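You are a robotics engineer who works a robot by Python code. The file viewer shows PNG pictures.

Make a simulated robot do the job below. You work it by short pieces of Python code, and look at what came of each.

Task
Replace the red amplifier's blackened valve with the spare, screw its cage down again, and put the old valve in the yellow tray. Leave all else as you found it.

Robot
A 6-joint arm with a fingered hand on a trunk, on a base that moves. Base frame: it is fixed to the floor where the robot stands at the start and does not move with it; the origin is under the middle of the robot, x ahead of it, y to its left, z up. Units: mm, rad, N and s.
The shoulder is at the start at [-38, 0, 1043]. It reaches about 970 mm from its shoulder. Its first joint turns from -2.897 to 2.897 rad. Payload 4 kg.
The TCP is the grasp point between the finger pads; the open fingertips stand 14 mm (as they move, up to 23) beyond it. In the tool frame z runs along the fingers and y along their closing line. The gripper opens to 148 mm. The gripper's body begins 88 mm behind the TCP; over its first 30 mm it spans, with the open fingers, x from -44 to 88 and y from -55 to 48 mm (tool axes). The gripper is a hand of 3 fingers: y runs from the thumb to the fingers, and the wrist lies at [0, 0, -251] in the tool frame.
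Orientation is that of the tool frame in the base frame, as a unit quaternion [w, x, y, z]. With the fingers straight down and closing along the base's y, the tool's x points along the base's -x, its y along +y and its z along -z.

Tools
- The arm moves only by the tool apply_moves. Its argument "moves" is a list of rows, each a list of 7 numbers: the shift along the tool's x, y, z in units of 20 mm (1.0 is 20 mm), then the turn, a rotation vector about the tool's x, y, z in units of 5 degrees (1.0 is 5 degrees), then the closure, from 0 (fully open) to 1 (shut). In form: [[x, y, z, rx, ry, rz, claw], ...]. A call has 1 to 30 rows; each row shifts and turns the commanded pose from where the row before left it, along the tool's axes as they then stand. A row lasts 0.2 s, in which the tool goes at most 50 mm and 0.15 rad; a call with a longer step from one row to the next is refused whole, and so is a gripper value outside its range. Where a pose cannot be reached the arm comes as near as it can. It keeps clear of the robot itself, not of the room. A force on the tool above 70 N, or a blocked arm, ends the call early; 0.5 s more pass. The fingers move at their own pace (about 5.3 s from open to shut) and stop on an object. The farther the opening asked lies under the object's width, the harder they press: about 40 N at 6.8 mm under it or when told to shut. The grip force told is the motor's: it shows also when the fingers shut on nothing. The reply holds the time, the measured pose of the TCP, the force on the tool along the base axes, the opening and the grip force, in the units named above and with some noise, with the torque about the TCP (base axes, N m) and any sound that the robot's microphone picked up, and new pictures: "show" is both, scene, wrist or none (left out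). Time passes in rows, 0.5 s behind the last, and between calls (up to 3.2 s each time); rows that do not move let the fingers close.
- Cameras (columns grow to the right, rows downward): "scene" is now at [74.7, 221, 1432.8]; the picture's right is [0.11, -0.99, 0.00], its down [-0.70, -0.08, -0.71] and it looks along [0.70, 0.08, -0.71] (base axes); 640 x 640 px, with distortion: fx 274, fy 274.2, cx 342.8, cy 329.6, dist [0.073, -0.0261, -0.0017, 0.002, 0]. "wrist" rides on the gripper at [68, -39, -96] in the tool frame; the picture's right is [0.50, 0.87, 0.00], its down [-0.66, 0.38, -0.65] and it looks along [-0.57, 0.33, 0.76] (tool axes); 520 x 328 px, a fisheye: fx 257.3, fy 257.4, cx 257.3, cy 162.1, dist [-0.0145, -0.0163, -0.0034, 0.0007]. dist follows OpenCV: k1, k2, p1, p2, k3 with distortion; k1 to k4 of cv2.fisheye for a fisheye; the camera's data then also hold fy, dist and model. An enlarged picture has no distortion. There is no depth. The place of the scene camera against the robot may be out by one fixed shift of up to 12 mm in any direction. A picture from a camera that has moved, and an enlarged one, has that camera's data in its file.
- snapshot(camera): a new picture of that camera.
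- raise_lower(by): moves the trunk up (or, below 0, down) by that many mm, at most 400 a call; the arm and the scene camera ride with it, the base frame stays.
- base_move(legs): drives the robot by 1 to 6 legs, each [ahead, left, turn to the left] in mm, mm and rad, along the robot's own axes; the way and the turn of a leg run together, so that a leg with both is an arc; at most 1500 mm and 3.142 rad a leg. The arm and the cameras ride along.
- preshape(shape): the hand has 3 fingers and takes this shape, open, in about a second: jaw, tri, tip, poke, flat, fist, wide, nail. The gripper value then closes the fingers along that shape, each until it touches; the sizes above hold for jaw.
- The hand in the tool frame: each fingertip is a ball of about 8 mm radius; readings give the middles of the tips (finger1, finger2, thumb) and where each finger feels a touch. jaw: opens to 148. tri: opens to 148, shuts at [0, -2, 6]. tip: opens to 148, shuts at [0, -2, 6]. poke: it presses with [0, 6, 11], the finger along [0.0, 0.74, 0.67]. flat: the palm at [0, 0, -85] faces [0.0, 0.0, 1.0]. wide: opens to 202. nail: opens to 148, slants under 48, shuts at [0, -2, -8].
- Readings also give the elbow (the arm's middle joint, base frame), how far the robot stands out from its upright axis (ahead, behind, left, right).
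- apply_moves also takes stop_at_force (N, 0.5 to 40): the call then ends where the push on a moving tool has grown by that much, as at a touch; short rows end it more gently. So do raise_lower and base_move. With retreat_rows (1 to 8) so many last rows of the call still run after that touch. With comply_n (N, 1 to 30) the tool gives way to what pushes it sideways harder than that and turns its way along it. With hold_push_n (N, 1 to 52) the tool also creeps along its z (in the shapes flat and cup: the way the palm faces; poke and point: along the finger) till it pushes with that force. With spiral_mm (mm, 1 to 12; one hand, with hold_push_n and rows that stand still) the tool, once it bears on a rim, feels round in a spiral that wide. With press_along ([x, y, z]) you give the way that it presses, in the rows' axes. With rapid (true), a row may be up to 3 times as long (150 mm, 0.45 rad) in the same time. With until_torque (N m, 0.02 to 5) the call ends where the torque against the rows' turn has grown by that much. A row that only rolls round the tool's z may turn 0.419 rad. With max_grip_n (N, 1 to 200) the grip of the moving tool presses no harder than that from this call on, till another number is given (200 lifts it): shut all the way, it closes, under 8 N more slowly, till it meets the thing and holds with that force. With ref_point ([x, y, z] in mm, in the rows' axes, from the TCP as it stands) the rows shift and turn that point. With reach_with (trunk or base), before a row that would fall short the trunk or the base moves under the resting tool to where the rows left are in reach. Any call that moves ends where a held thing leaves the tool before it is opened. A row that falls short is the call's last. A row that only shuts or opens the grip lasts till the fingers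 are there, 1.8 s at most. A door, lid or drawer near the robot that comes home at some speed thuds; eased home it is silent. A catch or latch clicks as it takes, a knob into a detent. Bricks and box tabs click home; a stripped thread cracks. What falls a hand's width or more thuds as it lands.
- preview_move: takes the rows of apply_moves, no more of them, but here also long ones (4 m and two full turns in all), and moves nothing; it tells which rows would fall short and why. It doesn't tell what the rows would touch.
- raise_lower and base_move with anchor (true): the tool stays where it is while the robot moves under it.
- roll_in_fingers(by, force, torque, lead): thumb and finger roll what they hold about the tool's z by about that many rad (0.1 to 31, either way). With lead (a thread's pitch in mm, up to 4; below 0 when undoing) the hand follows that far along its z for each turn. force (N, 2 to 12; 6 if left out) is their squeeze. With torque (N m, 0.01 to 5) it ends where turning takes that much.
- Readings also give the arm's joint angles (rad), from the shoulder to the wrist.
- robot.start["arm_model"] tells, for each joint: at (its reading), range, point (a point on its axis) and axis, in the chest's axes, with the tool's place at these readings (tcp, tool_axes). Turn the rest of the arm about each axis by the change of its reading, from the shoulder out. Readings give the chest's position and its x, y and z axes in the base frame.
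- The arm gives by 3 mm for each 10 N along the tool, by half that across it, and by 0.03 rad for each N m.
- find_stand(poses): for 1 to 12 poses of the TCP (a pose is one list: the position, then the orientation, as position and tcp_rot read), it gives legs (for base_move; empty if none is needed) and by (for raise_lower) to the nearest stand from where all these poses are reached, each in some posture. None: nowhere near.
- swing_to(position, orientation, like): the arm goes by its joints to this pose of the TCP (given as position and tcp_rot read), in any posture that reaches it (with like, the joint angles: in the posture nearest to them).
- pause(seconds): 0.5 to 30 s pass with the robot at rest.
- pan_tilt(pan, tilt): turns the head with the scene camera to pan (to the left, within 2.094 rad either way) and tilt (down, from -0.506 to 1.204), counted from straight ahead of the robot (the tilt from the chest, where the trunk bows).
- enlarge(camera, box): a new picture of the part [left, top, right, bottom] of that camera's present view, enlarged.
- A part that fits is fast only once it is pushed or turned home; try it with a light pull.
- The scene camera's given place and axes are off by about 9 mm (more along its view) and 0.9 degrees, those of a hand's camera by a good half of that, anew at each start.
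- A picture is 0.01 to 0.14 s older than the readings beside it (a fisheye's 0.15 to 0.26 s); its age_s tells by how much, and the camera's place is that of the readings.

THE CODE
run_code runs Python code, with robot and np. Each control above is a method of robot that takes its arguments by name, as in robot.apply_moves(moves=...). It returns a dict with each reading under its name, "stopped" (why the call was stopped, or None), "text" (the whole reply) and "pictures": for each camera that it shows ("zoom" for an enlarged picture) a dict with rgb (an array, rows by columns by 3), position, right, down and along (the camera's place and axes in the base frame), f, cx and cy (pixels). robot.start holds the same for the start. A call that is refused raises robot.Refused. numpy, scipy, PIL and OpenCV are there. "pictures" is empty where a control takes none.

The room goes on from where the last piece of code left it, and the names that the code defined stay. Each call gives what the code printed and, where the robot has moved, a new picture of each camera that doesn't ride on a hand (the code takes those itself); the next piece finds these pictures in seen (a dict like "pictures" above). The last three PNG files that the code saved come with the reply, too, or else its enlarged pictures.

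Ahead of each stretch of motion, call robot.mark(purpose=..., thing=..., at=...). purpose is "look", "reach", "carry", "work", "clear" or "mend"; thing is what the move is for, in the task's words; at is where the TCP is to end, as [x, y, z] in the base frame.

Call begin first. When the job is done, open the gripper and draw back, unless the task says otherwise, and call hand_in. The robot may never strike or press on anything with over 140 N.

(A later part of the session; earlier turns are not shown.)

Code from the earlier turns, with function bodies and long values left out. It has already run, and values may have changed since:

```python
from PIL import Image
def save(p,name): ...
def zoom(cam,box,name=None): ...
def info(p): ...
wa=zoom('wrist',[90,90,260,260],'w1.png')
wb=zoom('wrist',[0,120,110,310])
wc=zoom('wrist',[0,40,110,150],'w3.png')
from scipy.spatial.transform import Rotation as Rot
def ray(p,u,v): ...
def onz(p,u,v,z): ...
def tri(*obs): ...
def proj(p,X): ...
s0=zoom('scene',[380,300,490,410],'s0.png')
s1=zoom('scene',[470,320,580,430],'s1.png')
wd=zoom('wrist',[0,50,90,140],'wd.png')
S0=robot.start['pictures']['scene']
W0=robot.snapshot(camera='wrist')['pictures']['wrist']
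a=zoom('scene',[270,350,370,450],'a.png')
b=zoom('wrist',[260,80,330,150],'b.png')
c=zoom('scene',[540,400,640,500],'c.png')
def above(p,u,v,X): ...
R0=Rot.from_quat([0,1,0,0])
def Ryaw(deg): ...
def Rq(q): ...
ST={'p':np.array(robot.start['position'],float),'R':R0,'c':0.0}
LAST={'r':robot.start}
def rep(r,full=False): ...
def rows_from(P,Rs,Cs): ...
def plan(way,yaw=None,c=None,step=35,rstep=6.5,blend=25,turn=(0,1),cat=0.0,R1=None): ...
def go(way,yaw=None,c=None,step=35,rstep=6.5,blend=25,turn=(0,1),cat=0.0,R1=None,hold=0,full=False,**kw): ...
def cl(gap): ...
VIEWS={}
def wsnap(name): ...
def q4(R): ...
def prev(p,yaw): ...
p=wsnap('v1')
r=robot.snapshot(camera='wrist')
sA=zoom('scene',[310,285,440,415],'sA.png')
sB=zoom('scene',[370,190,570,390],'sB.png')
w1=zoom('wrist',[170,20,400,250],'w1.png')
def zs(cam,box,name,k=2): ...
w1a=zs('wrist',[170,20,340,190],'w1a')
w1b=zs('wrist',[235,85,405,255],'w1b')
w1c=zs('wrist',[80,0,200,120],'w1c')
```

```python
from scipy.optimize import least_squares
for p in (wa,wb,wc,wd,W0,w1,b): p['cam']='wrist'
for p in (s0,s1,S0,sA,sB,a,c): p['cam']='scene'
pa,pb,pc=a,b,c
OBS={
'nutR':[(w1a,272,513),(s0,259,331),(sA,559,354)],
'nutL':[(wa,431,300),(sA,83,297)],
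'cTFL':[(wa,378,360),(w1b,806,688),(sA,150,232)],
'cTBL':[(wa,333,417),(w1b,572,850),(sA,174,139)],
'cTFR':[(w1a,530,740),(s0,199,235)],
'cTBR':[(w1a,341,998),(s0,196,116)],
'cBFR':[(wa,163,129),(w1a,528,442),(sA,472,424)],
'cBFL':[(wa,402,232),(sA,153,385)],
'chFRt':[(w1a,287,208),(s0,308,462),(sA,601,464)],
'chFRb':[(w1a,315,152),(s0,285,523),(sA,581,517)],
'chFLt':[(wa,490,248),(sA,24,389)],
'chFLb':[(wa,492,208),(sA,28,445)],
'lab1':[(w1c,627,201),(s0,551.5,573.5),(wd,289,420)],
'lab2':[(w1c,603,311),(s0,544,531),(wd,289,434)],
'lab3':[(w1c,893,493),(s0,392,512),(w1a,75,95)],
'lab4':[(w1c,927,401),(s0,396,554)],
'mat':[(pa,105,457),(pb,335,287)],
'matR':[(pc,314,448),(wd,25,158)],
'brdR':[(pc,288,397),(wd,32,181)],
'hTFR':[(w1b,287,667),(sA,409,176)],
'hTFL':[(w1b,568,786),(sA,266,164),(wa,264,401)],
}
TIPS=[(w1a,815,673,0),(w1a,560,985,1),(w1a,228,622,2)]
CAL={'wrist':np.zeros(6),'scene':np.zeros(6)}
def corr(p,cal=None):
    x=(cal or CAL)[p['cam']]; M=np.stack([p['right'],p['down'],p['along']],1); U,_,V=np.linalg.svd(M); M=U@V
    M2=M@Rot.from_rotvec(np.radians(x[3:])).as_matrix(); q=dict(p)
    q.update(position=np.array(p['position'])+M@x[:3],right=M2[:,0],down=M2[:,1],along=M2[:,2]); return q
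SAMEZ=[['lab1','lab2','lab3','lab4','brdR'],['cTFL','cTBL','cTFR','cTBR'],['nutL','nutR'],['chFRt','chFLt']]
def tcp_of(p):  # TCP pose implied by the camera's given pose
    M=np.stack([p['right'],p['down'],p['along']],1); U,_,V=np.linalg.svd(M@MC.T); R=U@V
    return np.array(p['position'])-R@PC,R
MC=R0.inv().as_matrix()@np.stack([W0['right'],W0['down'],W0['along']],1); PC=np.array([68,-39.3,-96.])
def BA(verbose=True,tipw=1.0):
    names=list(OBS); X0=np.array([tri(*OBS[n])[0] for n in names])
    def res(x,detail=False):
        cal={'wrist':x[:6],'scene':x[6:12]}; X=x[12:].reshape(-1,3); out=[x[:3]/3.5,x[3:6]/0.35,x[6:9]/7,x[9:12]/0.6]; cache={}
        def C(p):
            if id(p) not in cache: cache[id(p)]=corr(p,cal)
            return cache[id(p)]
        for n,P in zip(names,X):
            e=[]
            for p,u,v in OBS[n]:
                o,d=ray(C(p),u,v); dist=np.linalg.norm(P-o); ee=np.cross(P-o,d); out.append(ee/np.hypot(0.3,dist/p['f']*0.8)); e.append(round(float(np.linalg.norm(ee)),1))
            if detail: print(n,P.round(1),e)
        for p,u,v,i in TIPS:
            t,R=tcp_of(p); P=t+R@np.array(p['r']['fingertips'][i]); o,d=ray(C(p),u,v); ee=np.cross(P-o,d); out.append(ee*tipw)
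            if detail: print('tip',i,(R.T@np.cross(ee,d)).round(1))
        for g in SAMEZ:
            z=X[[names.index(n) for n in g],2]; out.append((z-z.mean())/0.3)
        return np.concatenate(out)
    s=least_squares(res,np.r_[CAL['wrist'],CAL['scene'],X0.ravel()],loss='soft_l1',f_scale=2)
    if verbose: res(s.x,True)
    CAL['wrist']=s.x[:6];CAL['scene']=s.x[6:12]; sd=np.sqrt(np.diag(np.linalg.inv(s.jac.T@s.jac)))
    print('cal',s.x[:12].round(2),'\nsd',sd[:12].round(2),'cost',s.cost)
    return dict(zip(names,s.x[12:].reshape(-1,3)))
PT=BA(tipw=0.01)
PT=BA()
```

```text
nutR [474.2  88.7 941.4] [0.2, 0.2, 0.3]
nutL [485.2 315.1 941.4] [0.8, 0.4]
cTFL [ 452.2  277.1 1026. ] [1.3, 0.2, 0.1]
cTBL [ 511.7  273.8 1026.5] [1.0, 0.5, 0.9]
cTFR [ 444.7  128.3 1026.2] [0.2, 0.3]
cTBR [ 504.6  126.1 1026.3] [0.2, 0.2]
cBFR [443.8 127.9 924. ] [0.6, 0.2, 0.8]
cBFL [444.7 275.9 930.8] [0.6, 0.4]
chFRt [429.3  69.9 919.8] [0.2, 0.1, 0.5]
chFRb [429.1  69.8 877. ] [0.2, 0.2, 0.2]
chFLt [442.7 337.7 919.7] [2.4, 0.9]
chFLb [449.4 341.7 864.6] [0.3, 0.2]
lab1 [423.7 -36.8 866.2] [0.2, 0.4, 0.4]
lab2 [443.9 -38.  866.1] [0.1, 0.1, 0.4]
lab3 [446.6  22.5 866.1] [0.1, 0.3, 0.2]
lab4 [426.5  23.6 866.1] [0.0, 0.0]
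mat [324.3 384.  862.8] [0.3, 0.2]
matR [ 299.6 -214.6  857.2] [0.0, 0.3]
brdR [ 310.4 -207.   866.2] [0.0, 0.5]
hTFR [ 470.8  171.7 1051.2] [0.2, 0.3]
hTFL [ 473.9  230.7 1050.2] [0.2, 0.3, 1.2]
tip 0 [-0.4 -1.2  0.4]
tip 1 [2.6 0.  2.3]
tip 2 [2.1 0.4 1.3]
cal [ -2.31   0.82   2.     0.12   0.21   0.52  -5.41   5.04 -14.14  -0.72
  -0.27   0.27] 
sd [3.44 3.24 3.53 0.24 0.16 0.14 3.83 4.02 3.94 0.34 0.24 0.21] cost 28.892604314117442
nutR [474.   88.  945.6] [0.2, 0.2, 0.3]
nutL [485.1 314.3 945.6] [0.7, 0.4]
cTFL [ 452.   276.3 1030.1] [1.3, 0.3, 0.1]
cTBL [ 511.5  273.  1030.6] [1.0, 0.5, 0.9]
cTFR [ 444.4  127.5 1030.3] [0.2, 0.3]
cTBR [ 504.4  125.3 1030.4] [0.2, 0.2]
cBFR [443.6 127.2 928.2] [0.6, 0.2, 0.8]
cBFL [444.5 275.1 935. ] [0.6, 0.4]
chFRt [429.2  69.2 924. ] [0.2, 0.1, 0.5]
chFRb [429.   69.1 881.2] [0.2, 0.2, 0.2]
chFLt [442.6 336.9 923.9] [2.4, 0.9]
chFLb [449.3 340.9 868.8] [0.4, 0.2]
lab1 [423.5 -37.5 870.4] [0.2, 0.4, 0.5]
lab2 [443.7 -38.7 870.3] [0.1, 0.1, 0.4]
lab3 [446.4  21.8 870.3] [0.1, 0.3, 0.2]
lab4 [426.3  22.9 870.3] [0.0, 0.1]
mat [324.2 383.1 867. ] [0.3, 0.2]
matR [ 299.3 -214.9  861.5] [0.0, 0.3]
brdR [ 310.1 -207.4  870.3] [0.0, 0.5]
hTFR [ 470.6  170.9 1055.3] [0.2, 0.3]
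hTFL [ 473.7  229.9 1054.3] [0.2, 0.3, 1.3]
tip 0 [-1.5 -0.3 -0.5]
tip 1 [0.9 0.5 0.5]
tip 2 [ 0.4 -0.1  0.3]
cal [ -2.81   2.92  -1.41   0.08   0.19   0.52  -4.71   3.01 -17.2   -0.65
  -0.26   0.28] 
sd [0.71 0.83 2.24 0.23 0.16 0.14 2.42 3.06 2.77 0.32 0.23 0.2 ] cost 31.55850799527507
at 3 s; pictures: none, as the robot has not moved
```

```python
v1=VIEWS['v1'][0]; v1['cam']='wrist'
def finger_pt(p,u,v,az,off):
    t,R=tcp_of(p); o,d=ray(corr(p),u,v); o=R.T@(o-t); d=R.T@d
    e=np.array([np.cos(np.radians(az)),np.sin(np.radians(az)),0]); n=np.array([-e[1],e[0],0]); s=np.sign(o@n)
    X=o+d*((s*off-o@n)/(d@n)); return round(X@e,1),round(X[2],1)
for nm,p,pts,az in [('f1',v1,[(409,139.5),(344,107.5)],30),('th',v1,[(101,138),(177,115)],-90),('f1 open',W0,[(446,138),(425,80)],30),('th open',W0,[(82,139),(97,79)],-90)]:
    print(nm,[finger_pt(p,u,v,az,10.5) for u,v in pts])
print('base',finger_pt(v1,410,295,30,0),finger_pt(v1,118,300,-90,0),'hub edge',finger_pt(v1,435,143,30,10.5))
print('trafo',tri((corr(w1),60,396),(corr(s0),182,65)))
print('trafo front base',onz(corr(w1a),283,794,924))
for z in(943,946,949):
    print(z,onz(corr(w1a),201,503,z).round(1),onz(corr(w1a),343,515,z).round(1),onz(corr(w1a),272,447,z).round(1),onz(corr(s0),226,329,z).round(1),onz(corr(s0),294,334,z).round(1))
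n1=zs('scene',[406,342,440,376],'n1',1.5)
n2=zs('scene',[310,330,344,364],'n2',1.5)
n3=zs('scene',[400,250,500,350],'n3',1.5)
```

```text
f1 [(np.float64(56.7), np.float64(-43.1)), (np.float64(42.9), np.float64(-12.6))]
th [(np.float64(62.1), np.float64(-44.7)), (np.float64(43.4), np.float64(-18.1))]
f1 open [(np.float64(67.5), np.float64(-49.1)), (np.float64(78.8), np.float64(-17.9))]
th open [(np.float64(67.1), np.float64(-48.2)), (np.float64(79.6), np.float64(-16.8))]
base (np.float64(40.3), np.float64(-84.0)) (np.float64(42.0), np.float64(-84.0)) hub edge (np.float64(63.3), np.float64(-49.0))
trafo (array([588.8, 117.3, 982.3]), [0.8, 0.8])
trafo front base [551.69466087 119.63110053 924.        ]
943 [479.9  75.4 943. ] [468.7 100.2 943. ] [462.8  83.  943. ] [476.  100.1 943. ] [476.3  73.6 943. ]
946 [478.3  75.4 946. ] [467.3  99.8 946. ] [461.4  82.9 946. ] [473.5 100.9 946. ] [473.8  74.5 946. ]
949 [476.7  75.4 949. ] [465.8  99.5 949. ] [460.1  82.8 949. ] [471.  101.6 949. ] [471.3  75.4 949. ]
at 3 s; pictures: n1.png, n2.png, n3.png
```

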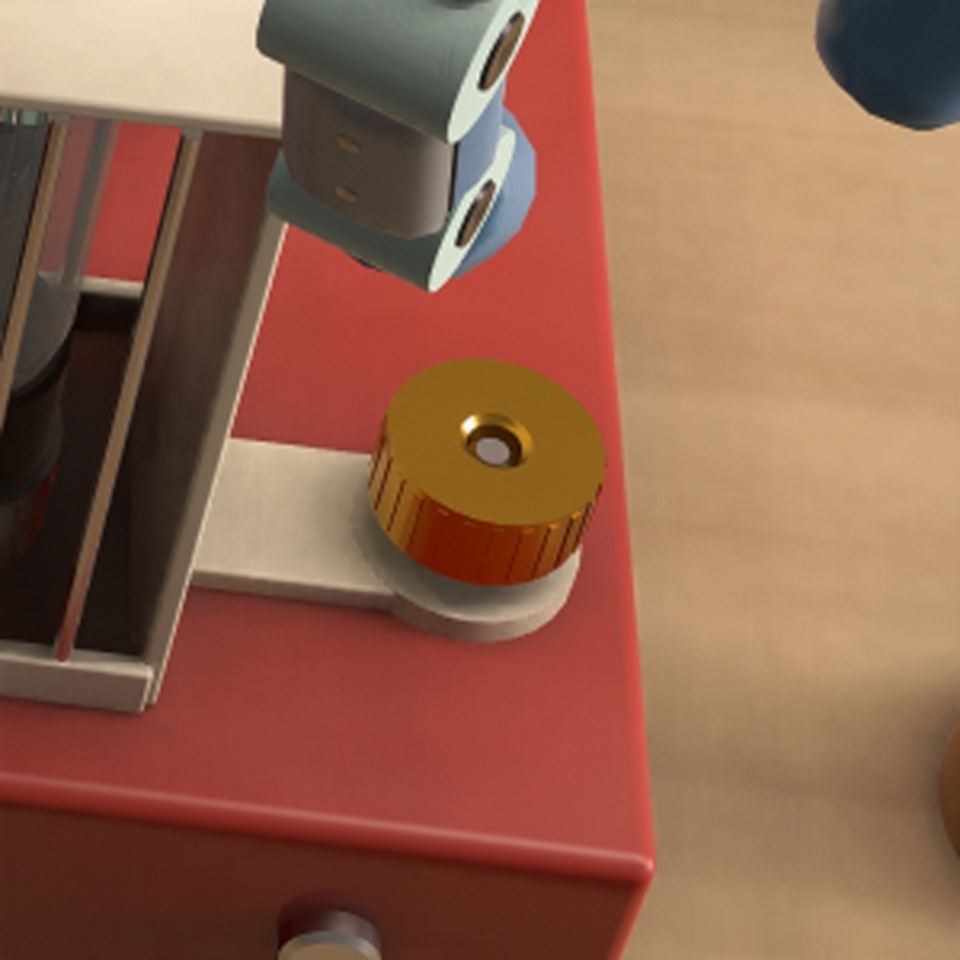

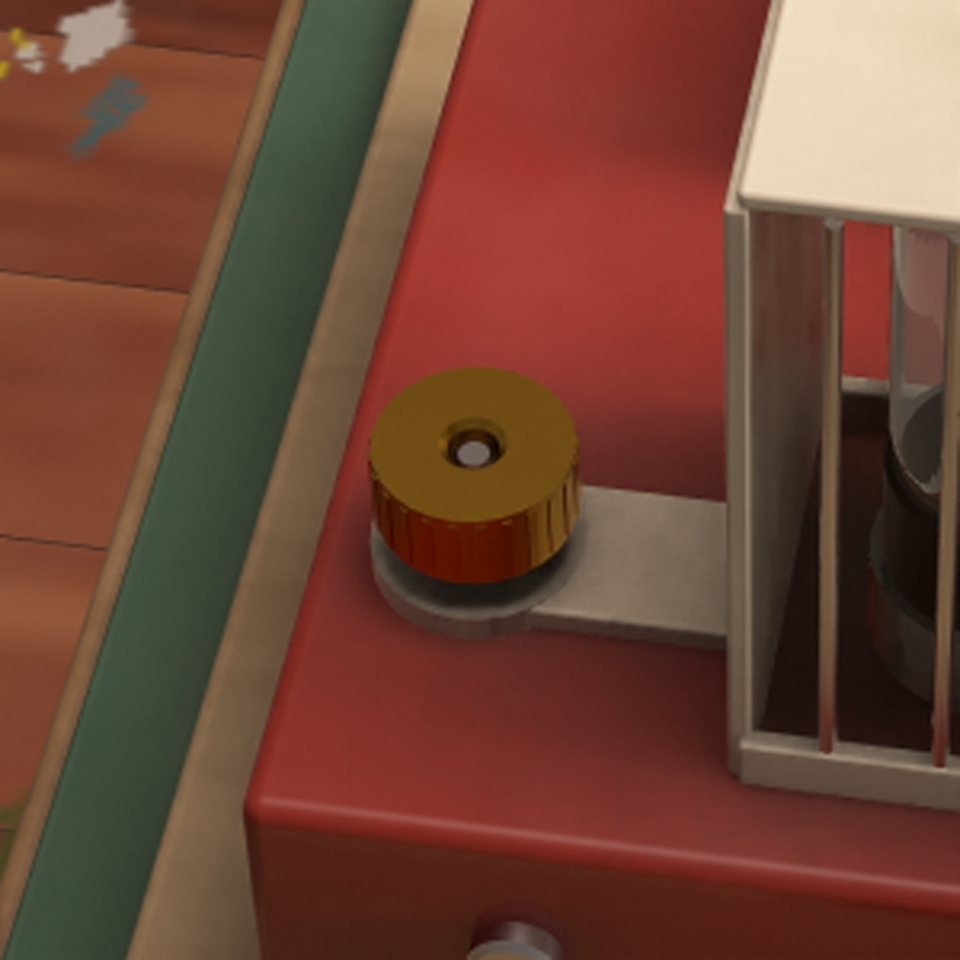

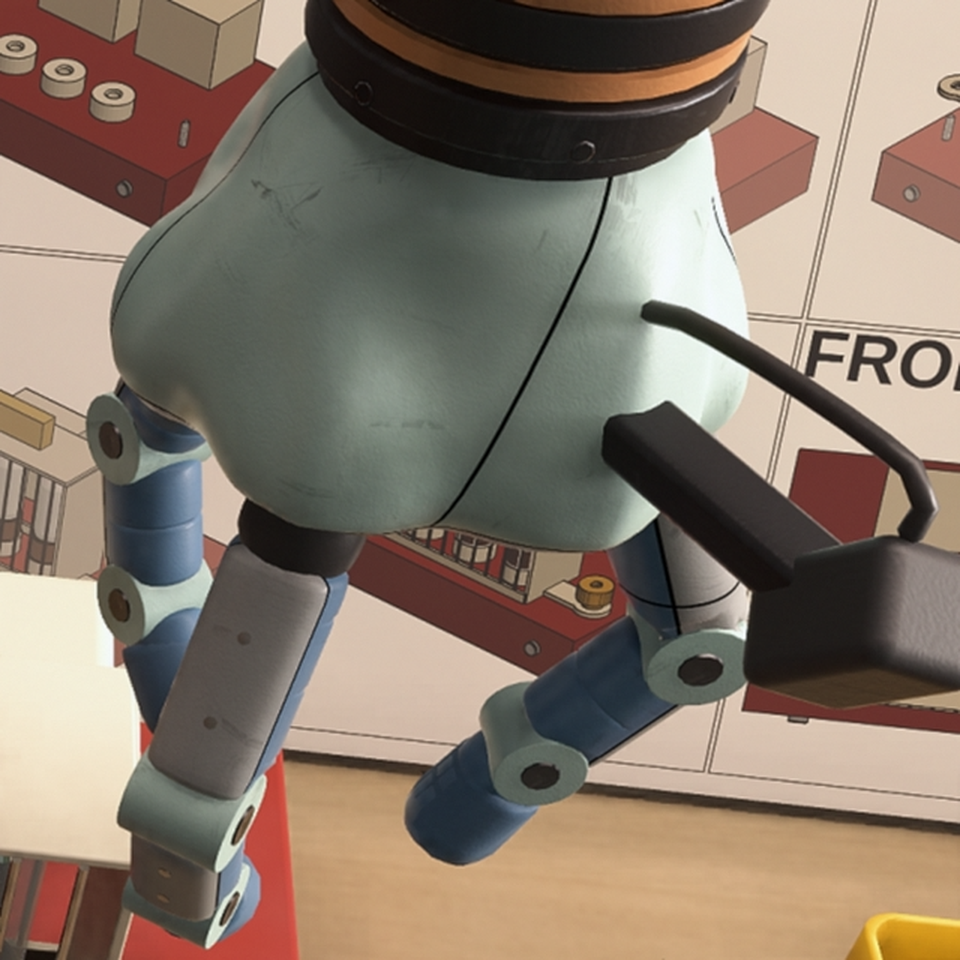

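```python
ST['p']=tcp_of(v1)[0]; print(ST['p'])
r=go([[474,88,1062],[474,88,990]],-2.8,cl(52),full=True,hold=2)
p=wsnap('v2'); p['cam']='wrist'; print(tcp_of(p)[0])
w2a=zs('wrist',[170,40,340,210],'w2a')
w2b=zs('wrist',[20,0,200,150],'w2b')
```

```text
[ 416.79472511  114.57985806 1085.64669534]
clock: 4.8
position: [475.7, 86.9, 990.2]
tcp_rot: [0.0, 0.022, 1.0, 0.002]
contact_force: [-0.4, -0.1, 0.6]
mean force: [-0.47, 0.39, -0.26]
ft_torque: [0.0, 0.03, 0.02]
finger_gap: 51.0
grip_force: 0.1
shape: tip
fingertips: [[29.5, 17.8, 6.3], [-29.2, 16.7, 6.1], [-0.2, -33.7, 6.1]]
joint angles: [-0.18, 0.265, 0.0, 1.6, -0.033, 1.098, -1.333]
elbow: [156.4, 21.3, 1366.3]
joints allow a turn about the tool's z of: [4.189, -1.571]
trunk travel left (down, up): [-194.0, 123.0]
robot x, y, heading: [-0.8, -2.7, -0.001]
stands out: [542.0, 310.0, 331.0, 260.0]
chest position: [-67.8, -0.4, 1048.2]
chest axes: [[0.9835, 0.0, -0.1809], [0.0, 1.0, 0.0], [0.1809, 0.0, 0.9835]]
head pan, tilt: [0.112, 0.787]
[472.90453827  87.18406615 991.49374118]
at 5 s; pictures: scene, v2.png, w2a.png, w2b.png
```

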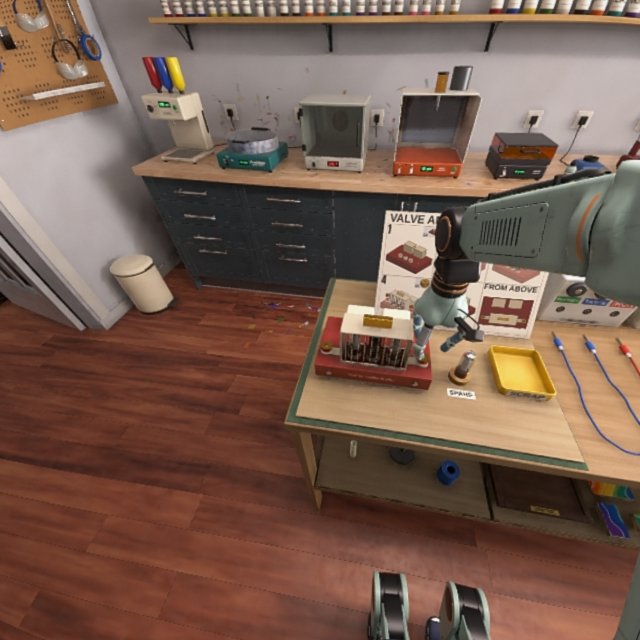

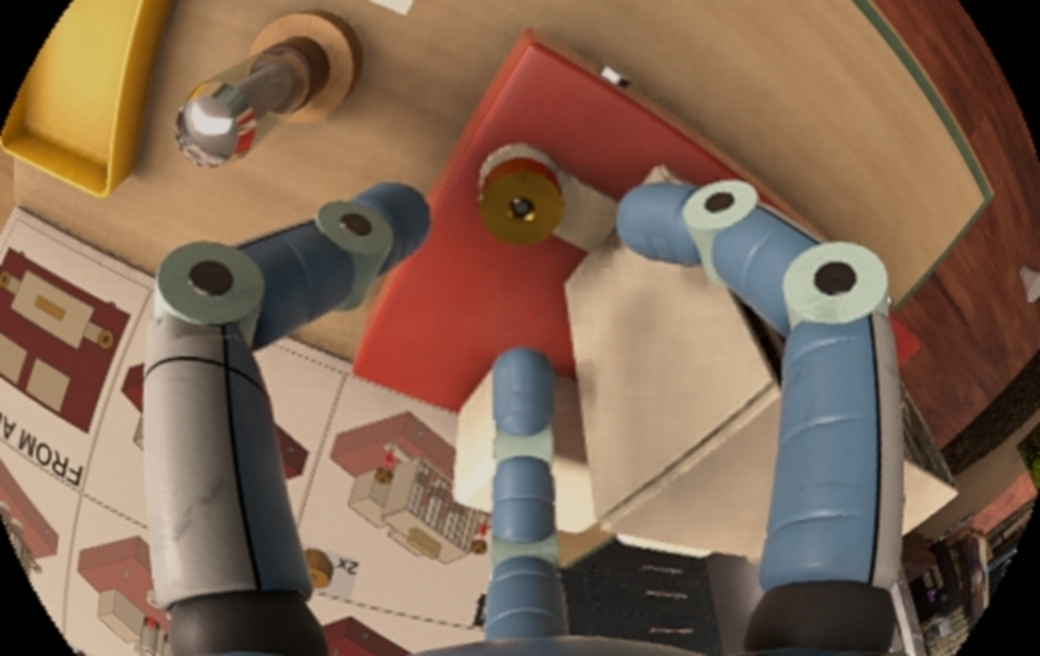

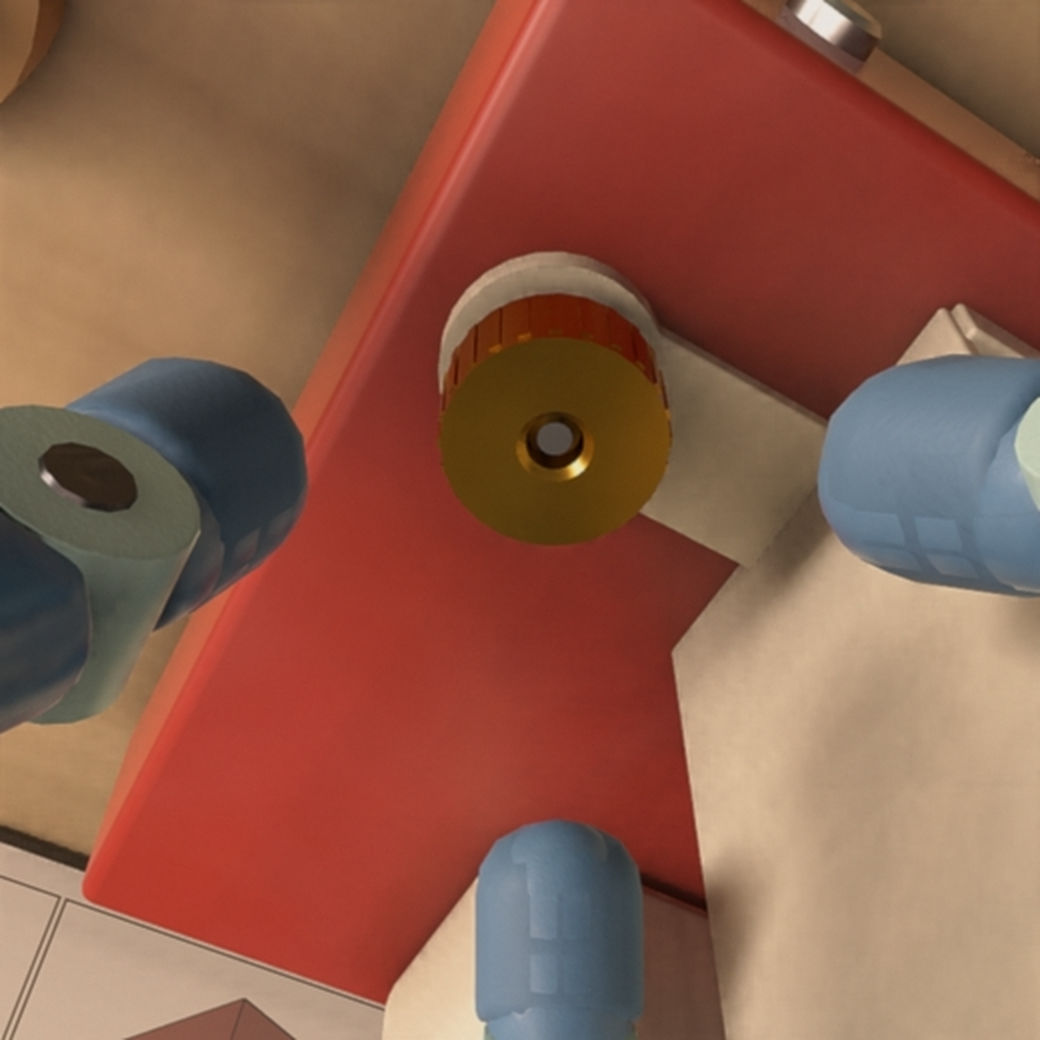

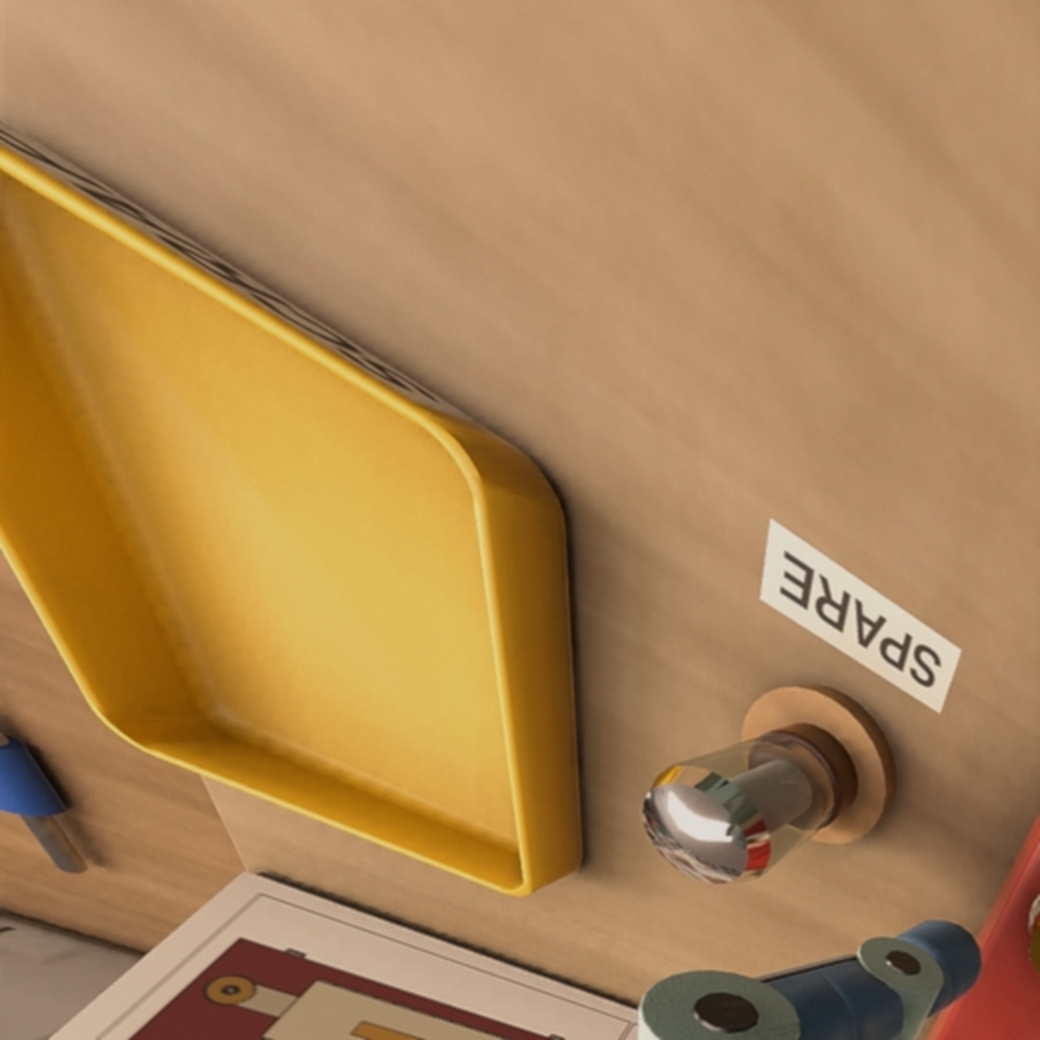

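```python
v2=VIEWS['v2'][0]; v2['r']=LAST['r']
OBS['nutR']=[(w1a,272,513),(n1,492,451),(w2a,555,438)]
OBS['nutL']=[(wa,431,300),(n2,474,454)]
OBS['nutRtop']=[(w1a,272,515),(n1,496,441),(w2a,555.5,445)]
OBS['lab1'].append((w2b,770,518));OBS['lab2'].append((w2b,760,599));OBS['lab3'].append((w2b,941,713));OBS['lab4'].append((w2b,961,650))
OBS['cBFR']=[(w1a,528,442),(w2a,951,306),(n1,147,709)]
OBS['cBBR']=[(w1a,383,660),(w2a,672,652)]
OBS['chBRt']=[(w2a,83,897),(s0,286,157)]
OBS['sheetR']=[(w2b,247,872),(s1,352,110),(wd,152,486)]
OBS['chFRt']=[(w1a,287,208),(n1,651,868),(sA,601,464)]
for k in('chFLt','chFLb','cBFL'): OBS.pop(k)
SAMEZ=[['lab1','lab2','lab3','lab4','brdR'],['cTFL','cTBL','cTFR','cTBR'],['nutL','nutR']]
TIPS=[(w1a,815,673,0),(w1a,560,985,1),(w1a,228,622,2),(w2a,930,471,0),(w2a,559,904,1),(w2a,192,470,2),(n3,457,812,2)]
def tcp_of(p):
    if p.get('cam')=='scene': return p['tcp']
    M=np.stack([p['right'],p['down'],p['along']],1); U,_,V=np.linalg.svd(M@MC.T); R=U@V
    return np.array(p['position'])-R@PC,R
n3['tcp']=tcp_of(v1)
PT=BA()
for p,r in (VIEWS['v0'],VIEWS['v1'],VIEWS['v2']):
    t,R=tcp_of(p); print((t-r['position']).round(2),(Rot.from_matrix(R)*R0.inv()).as_euler('ZYX',degrees=True).round(2),(Rq(r['tcp_rot'])*R0.inv()).as_euler('ZYX',degrees=True).round(2))
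```

```text
nutR [473.3  87.5 943.9] [0.4, 0.1, 0.3]
nutL [482.1 312.7 943.8] [1.1, 0.2]
cTFL [ 452.6  276.4 1026.6] [1.8, 0.4, 0.2]
cTBL [ 511.8  273.  1027. ] [0.4, 0.3, 0.7]
cTFR [ 446.1  128.  1027. ] [0.1, 0.3]
cTBR [ 506.   125.8 1027.1] [0.3, 0.6]
cBFR [443.9 127.2 924.9] [0.4, 0.3, 0.2]
chFRt [428.6  68.5 923.7] [0.0, 0.3, 0.8]
chFRb [428.1  68.1 881.8] [0.1, 0.2, 0.2]
lab1 [422.  -37.6 873.6] [0.2, 0.4, 1.8, 0.8]
lab2 [442.  -38.6 873.5] [0.4, 0.0, 1.5, 0.6]
lab3 [444.5  21.4 873.5] [0.3, 0.4, 0.3, 0.6]
lab4 [424.6  22.3 873.5] [0.4, 0.4, 0.6]
mat [322.3 380.2 865.9] [0.1, 0.1]
matR [ 299.3 -215.5  865.5] [0.1, 1.6]
brdR [ 310.4 -208.3  873.5] [0.1, 1.7]
hTFR [ 471.6  171.5 1052.5] [0.2, 0.3]
hTFL [ 474.7  230.3 1050.8] [0.1, 0.3, 0.8]
nutRtop [472.8  87.5 946.2] [0.1, 0.0, 0.1]
cBBR [503.1 123.1 926.1] [0.3, 0.3]
chBRt [593.8  60.7 924.5] [0.1, 0.3]
sheetR [ 626.2 -216.4  878.3] [0.0, 0.1, 0.8]
tip 0 [-2.2 -0.4 -0.6]
tip 1 [1.1 0.3 0.8]
tip 2 [0.1 0.6 0. ]
tip 0 [1.1 0.4 0.2]
tip 1 [-0.2  0.4 -0.4]
tip 2 [ 0.3 -2.2  0.2]
tip 2 [-0.3  0.9  0. ]
cal [ -2.44   4.64   1.27   0.83   0.04   0.35  -8.97   2.64 -13.86  -0.91
   0.15  -0.22] 
sd [0.51 0.54 1.34 0.15 0.12 0.13 1.89 1.75 1.93 0.18 0.18 0.16] cost 39.6185977922712
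[-3.3 -0.4  0.9] [0. 0. 0.] [0. 0. 0.]
[-1.31  1.68 -0.35] [-0.01  0.13 -0.01] [0.   0.11 0.11]
[-2.8   0.28  1.29] [-2.55  0.17  0.14] [-2.52  0.01  0.23]
at 5 s; pictures: none, as the robot has not moved
```

```python
ST['p']=np.array([473.4,87.6,990.9])
r=go([[473,87.5,947]],None,cl(42),step=15,stop_at_force=10,full=True)
w3a=zs('wrist',[190,70,330,210],'w3a'); print(tcp_of(w3a)[0])
```

```text
clock: 7.0
position: [473.9, 87.2, 946.3]
tcp_rot: [0.0, 0.022, 1.0, 0.002]
contact_force: [0.3, 0.1, -0.5]
ft_torque: [-0.01, 0.05, 0.02]
finger_gap: 42.9
grip_force: 0.0
shape: tip
fingertips: [[25.1, 14.9, 6.3], [-24.4, 14.6, 4.8], [0.8, -29.7, 5.6]]
joint angles: [-0.18, 0.312, 0.0, 1.663, -0.035, 0.988, -1.33]
elbow: [171.1, 29.9, 1356.8]
joints allow a turn about the tool's z of: [4.189, -1.571]
trunk travel left (down, up): [-194.0, 123.0]
robot x, y, heading: [-0.8, -2.7, -0.001]
stands out: [539.0, 310.0, 331.0, 260.0]
chest position: [-67.7, -0.4, 1048.2]
chest axes: [[0.9835, 0.0, -0.1809], [0.0, 1.0, 0.0], [0.1809, 0.0, 0.9835]]
head pan, tilt: [0.112, 0.787]
[472.52173207  87.88118445 945.49502674]
at 7 s; pictures: scene, w3a.png
```

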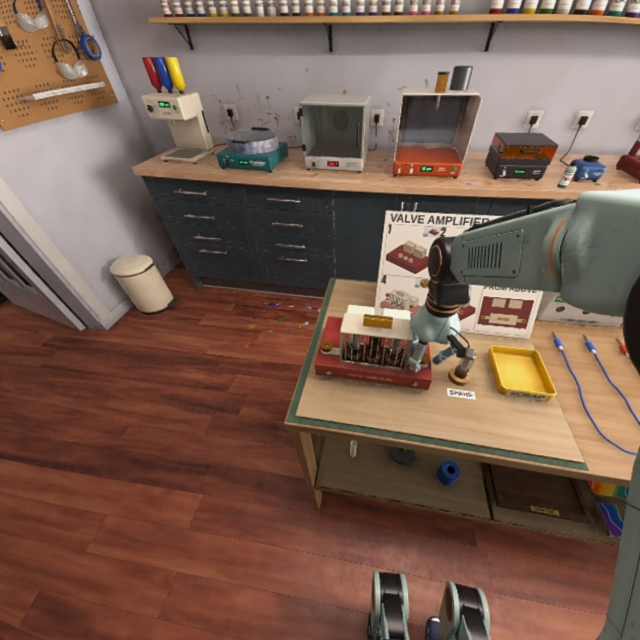

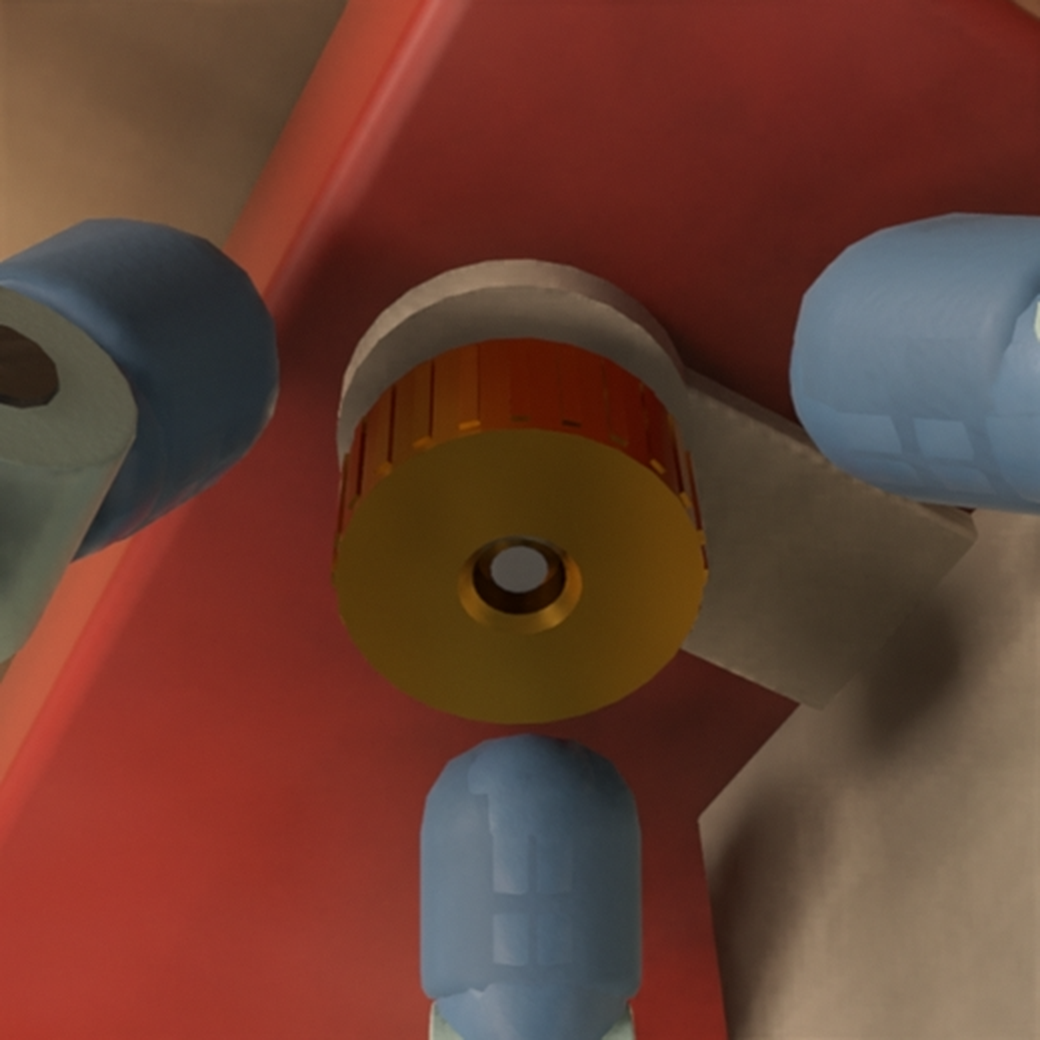

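```python
for n,u,v in [('nutR',519,568),('nutRtop',520,584),('cBBR',698,820)]:
    print(n,onz(corr(w3a),u,v,PT[n][2]).round(2),PT[n].round(2)); OBS[n].append((w3a,u,v))
robot.mark(purpose='work',thing="unscrew the cage's right thumb nut",at=[473,87.5,955])
r=robot.roll_in_fingers(by=-3.14,force=8,lead=-1.0); rep(r,True)
w4a=zs('wrist',[190,70,330,210],'w4a'); print(tcp_of(w4a)[0])
```

```text
nutR [471.82  86.49 943.87] [473.29  87.5  943.87]
nutRtop [471.47  86.34 946.24] [472.84  87.48 946.24]
cBBR [501.15 120.84 926.06] [503.05 123.09 926.06]
clock: 32.3
position: [489.6, 55.9, 949.8]
tcp_rot: [-0.008, -0.595, 0.802, 0.052]
contact_force: [-0.2, 0.1, 0.8]
mean force: [2.62, -1.39, 3.53]
ft_torque: [0.02, 0.0, -0.02]
finger_gap: 0.2
grip_force: 38.8
shape: tip
fingertips: [[-17.0, -5.7, -9.7], [-1.4, 6.8, 4.5], [0.2, -1.5, 4.6]]
joint angles: [-0.072, 0.377, 0.0, 1.541, 0.073, 1.115, -2.812]
elbow: [190.9, 12.7, 1342.3]
trunk travel left (down, up): [-194.0, 123.0]
robot x, y, heading: [-0.8, -2.7, -0.001]
stands out: [554.0, 310.0, 331.0, 260.0]
chest position: [-67.8, -0.4, 1048.2]
chest axes: [[0.9835, 0.0, -0.1809], [0.0, 1.0, 0.0], [0.1809, 0.0, 0.9835]]
head pan, tilt: [0.112, 0.787]
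fingers rolled: -0.663
strokes: 2
stopped: the grip shut on nothing
[488.6610653   54.55297903 951.04822649]
at 32 s; pictures: scene, w4a.png
```

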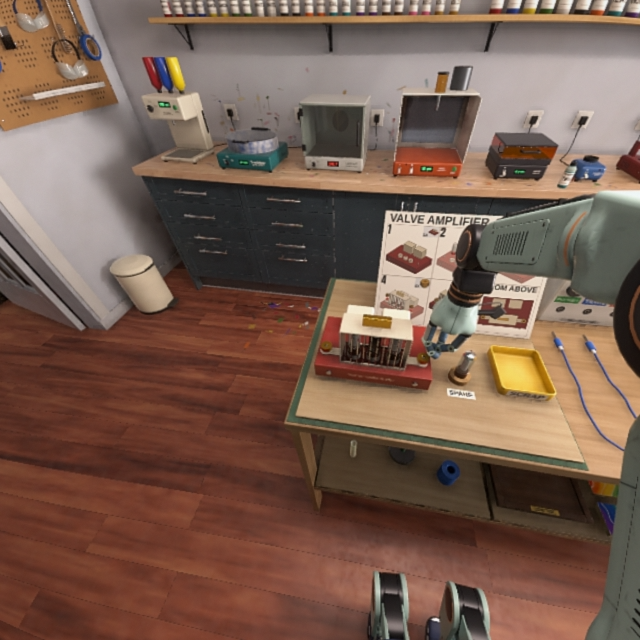

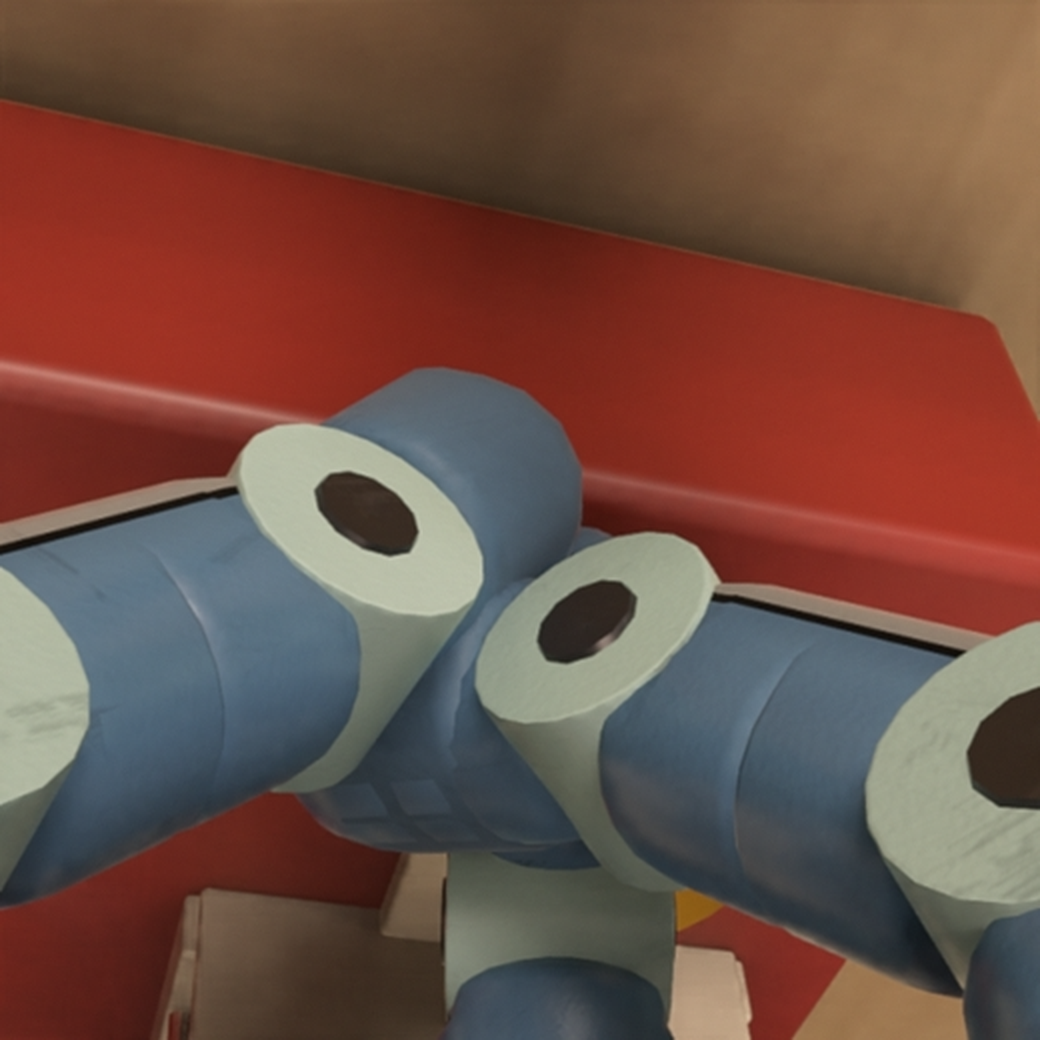

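```python
rep(r)
sC=zoom('scene',[310,285,440,415],'sC.png'); sC['cam']='scene'
sD=zoom('scene',[380,300,490,410],'sD.png'); sD['cam']='scene'
p=wsnap('v4'); p['cam']='wrist'
```

```text
t 32.3 pos [489.6, 55.9, 949.8] ypr [73.01 -2.81  5.34] F [-0.2, 0.1, 0.8] T [0.02, 0.0, -0.02] gap 0.2 grip 38.8 stopped: the grip shut on nothing
at 32 s; pictures: sC.png, sD.png, v4.png
```

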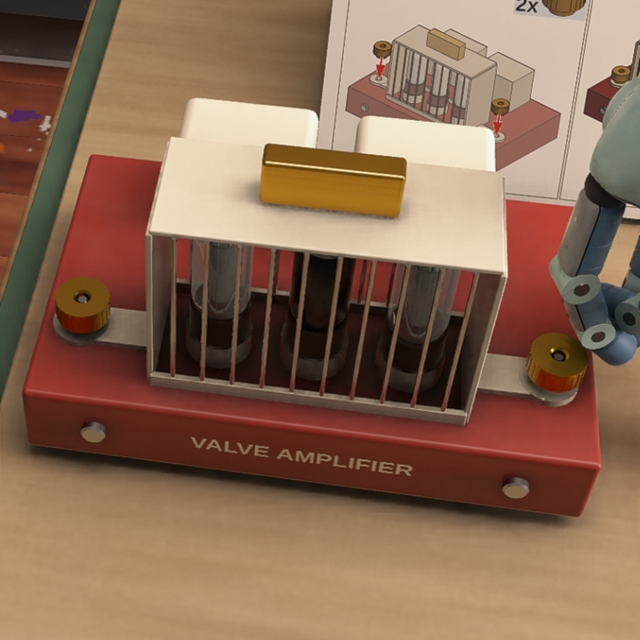

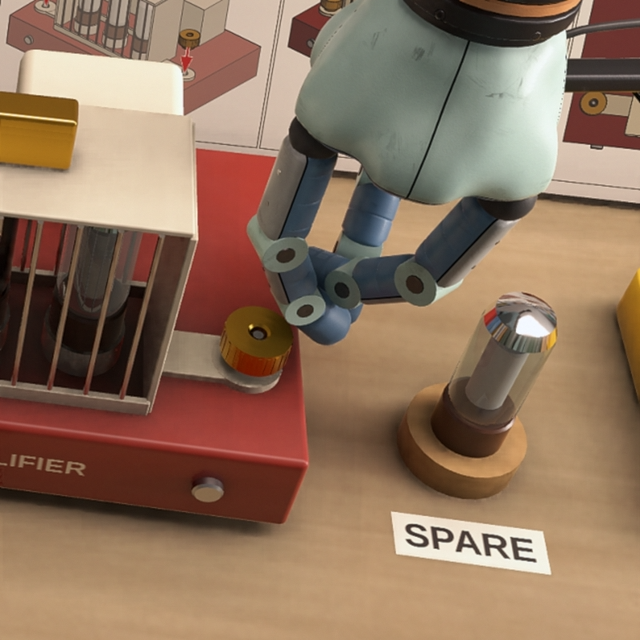

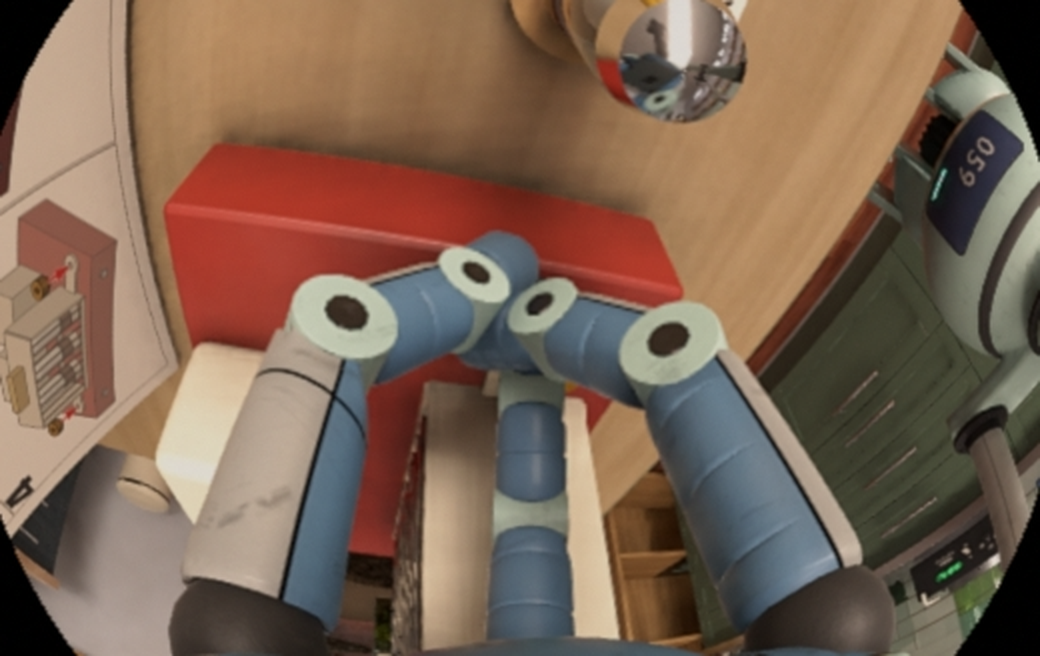

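```python
n1b=zs('scene',[406,342,440,376],'n1b',1.5)
n2b=zs('scene',[310,330,344,364],'n2b',1.5)
for q in (n1,n1b): print(q['position'],q['right'],q['along'],q['cx'],q['cy'])
print(r.keys())
```

```text
[  74.6  221.1 1432.8] [ 1.117e-01 -9.937e-01  1.000e-04] [ 0.702   0.0788 -0.7078] -1019.4499999999999 -71.0
[  74.7  221.  1432.8] [ 0.1117 -0.9937  0.    ] [ 0.7019  0.0789 -0.7079] -1019.4499999999999 -71.0
dict_keys(['stopped', 'text', 'clock', 'position', 'tcp_rot', 'contact_force', 'mean force', 'ft_torque', 'finger_gap', 'grip_force', 'shape', 'fingertips', 'joint angles', 'elbow', 'trunk travel left (down, up)', 'robot x, y, heading', 'stands out', 'chest position', 'chest axes', 'head pan, tilt', 'fingers rolled', 'strokes', 'pictures'])
at 32 s; pictures: n1b.png, n2b.png
```

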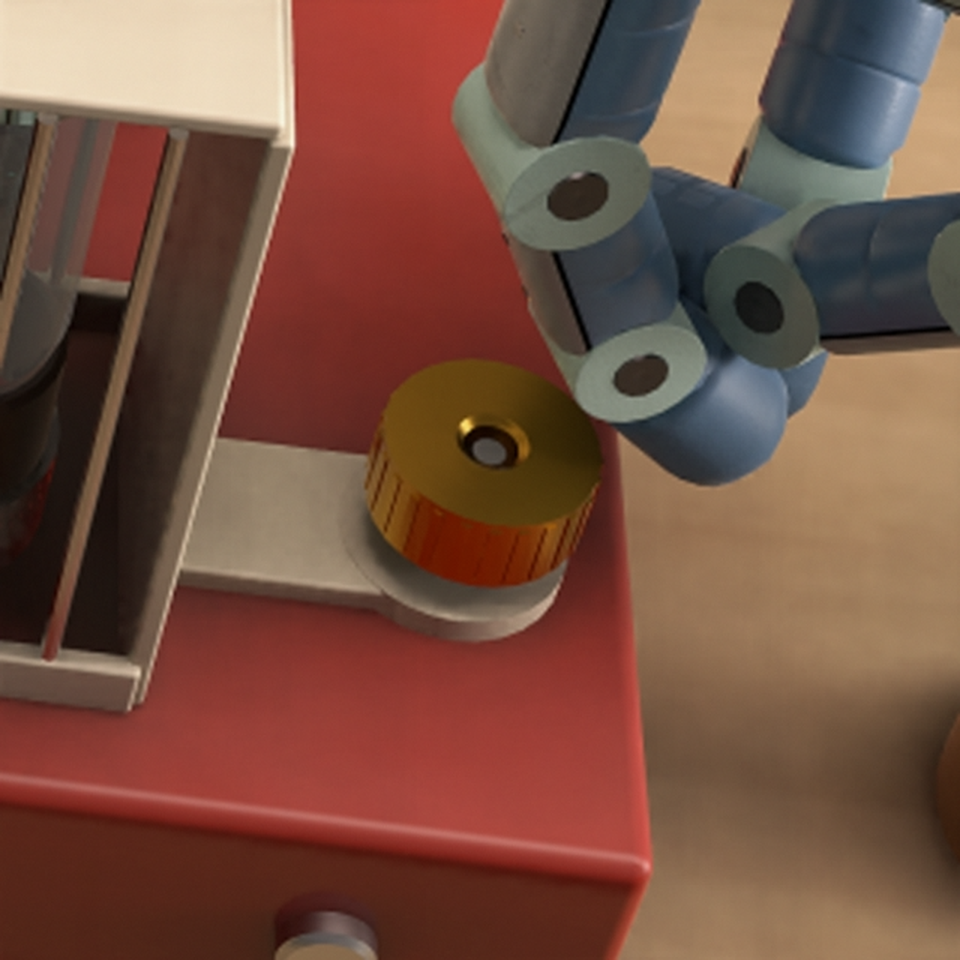

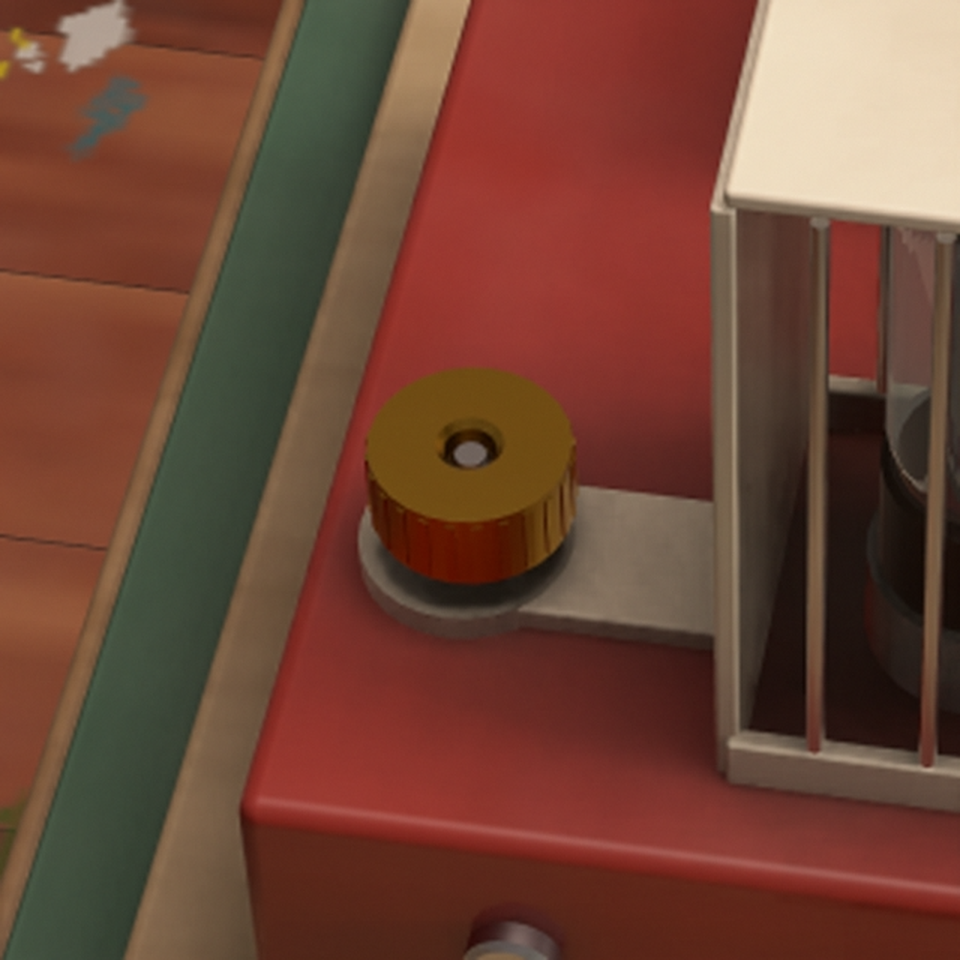

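```python
print(robot.preview_move(moves=[[0,0,0,0,0,0,1]])['text'])
t,R=tcp_of(w4a); print((t+np.array(r['fingertips'])@R.T).round(1))
ST.update(p=t,R=Rot.from_matrix(R),c=1.0)
robot.mark(purpose='mend',thing="get back round the cage's right thumb nut",at=[473,87.8,947])
r=go([[484,50,1000],[473,87.8,1000]],-2.8,cl(38),turn=(0.1,0.75),blend=20,hold=2,full=True)
w5a=zs('wrist',[170,40,340,210],'w5a'); print(tcp_of(w5a)[0])
```

```text
every row is in reach
fingertips at the last pose, as now bent (base frame): [[508.0, 73.0, 965.0], [480.0, 53.0, 950.0], [490.0, 56.0, 947.0]]
[[499.8  68.4 961. ]
 [482.3  58.2 947.3]
 [489.7  54.3 946.3]]
clock: 36.9
position: [475.3, 89.0, 998.9]
tcp_rot: [-0.002, 0.024, 1.0, 0.002]
contact_force: [-0.1, 0.4, -0.6]
mean force: [-0.12, -0.01, 0.16]
ft_torque: [-0.02, 0.0, 0.01]
finger_gap: 37.4
grip_force: 0.0
shape: tip
fingertips: [[22.8, 12.9, 5.3], [-23.5, 13.0, 6.2], [-0.8, -26.6, 6.4]]
joint angles: [-0.185, 0.26, 0.0, 1.583, -0.031, 1.122, -1.326]
elbow: [153.8, 25.4, 1364.8]
joints allow a turn about the tool's z of: [4.189, -1.571]
trunk travel left (down, up): [-194.0, 123.0]
robot x, y, heading: [-0.8, -2.7, -0.001]
stands out: [539.0, 310.0, 331.0, 260.0]
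chest position: [-67.8, -0.4, 1048.2]
chest axes: [[0.9835, 0.0, -0.1809], [0.0, 1.0, 0.0], [0.1809, 0.0, 0.9835]]
head pan, tilt: [0.112, 0.787]
[472.80772103  88.03412022 999.63924933]
at 37 s; pictures: scene, w5a.png
```

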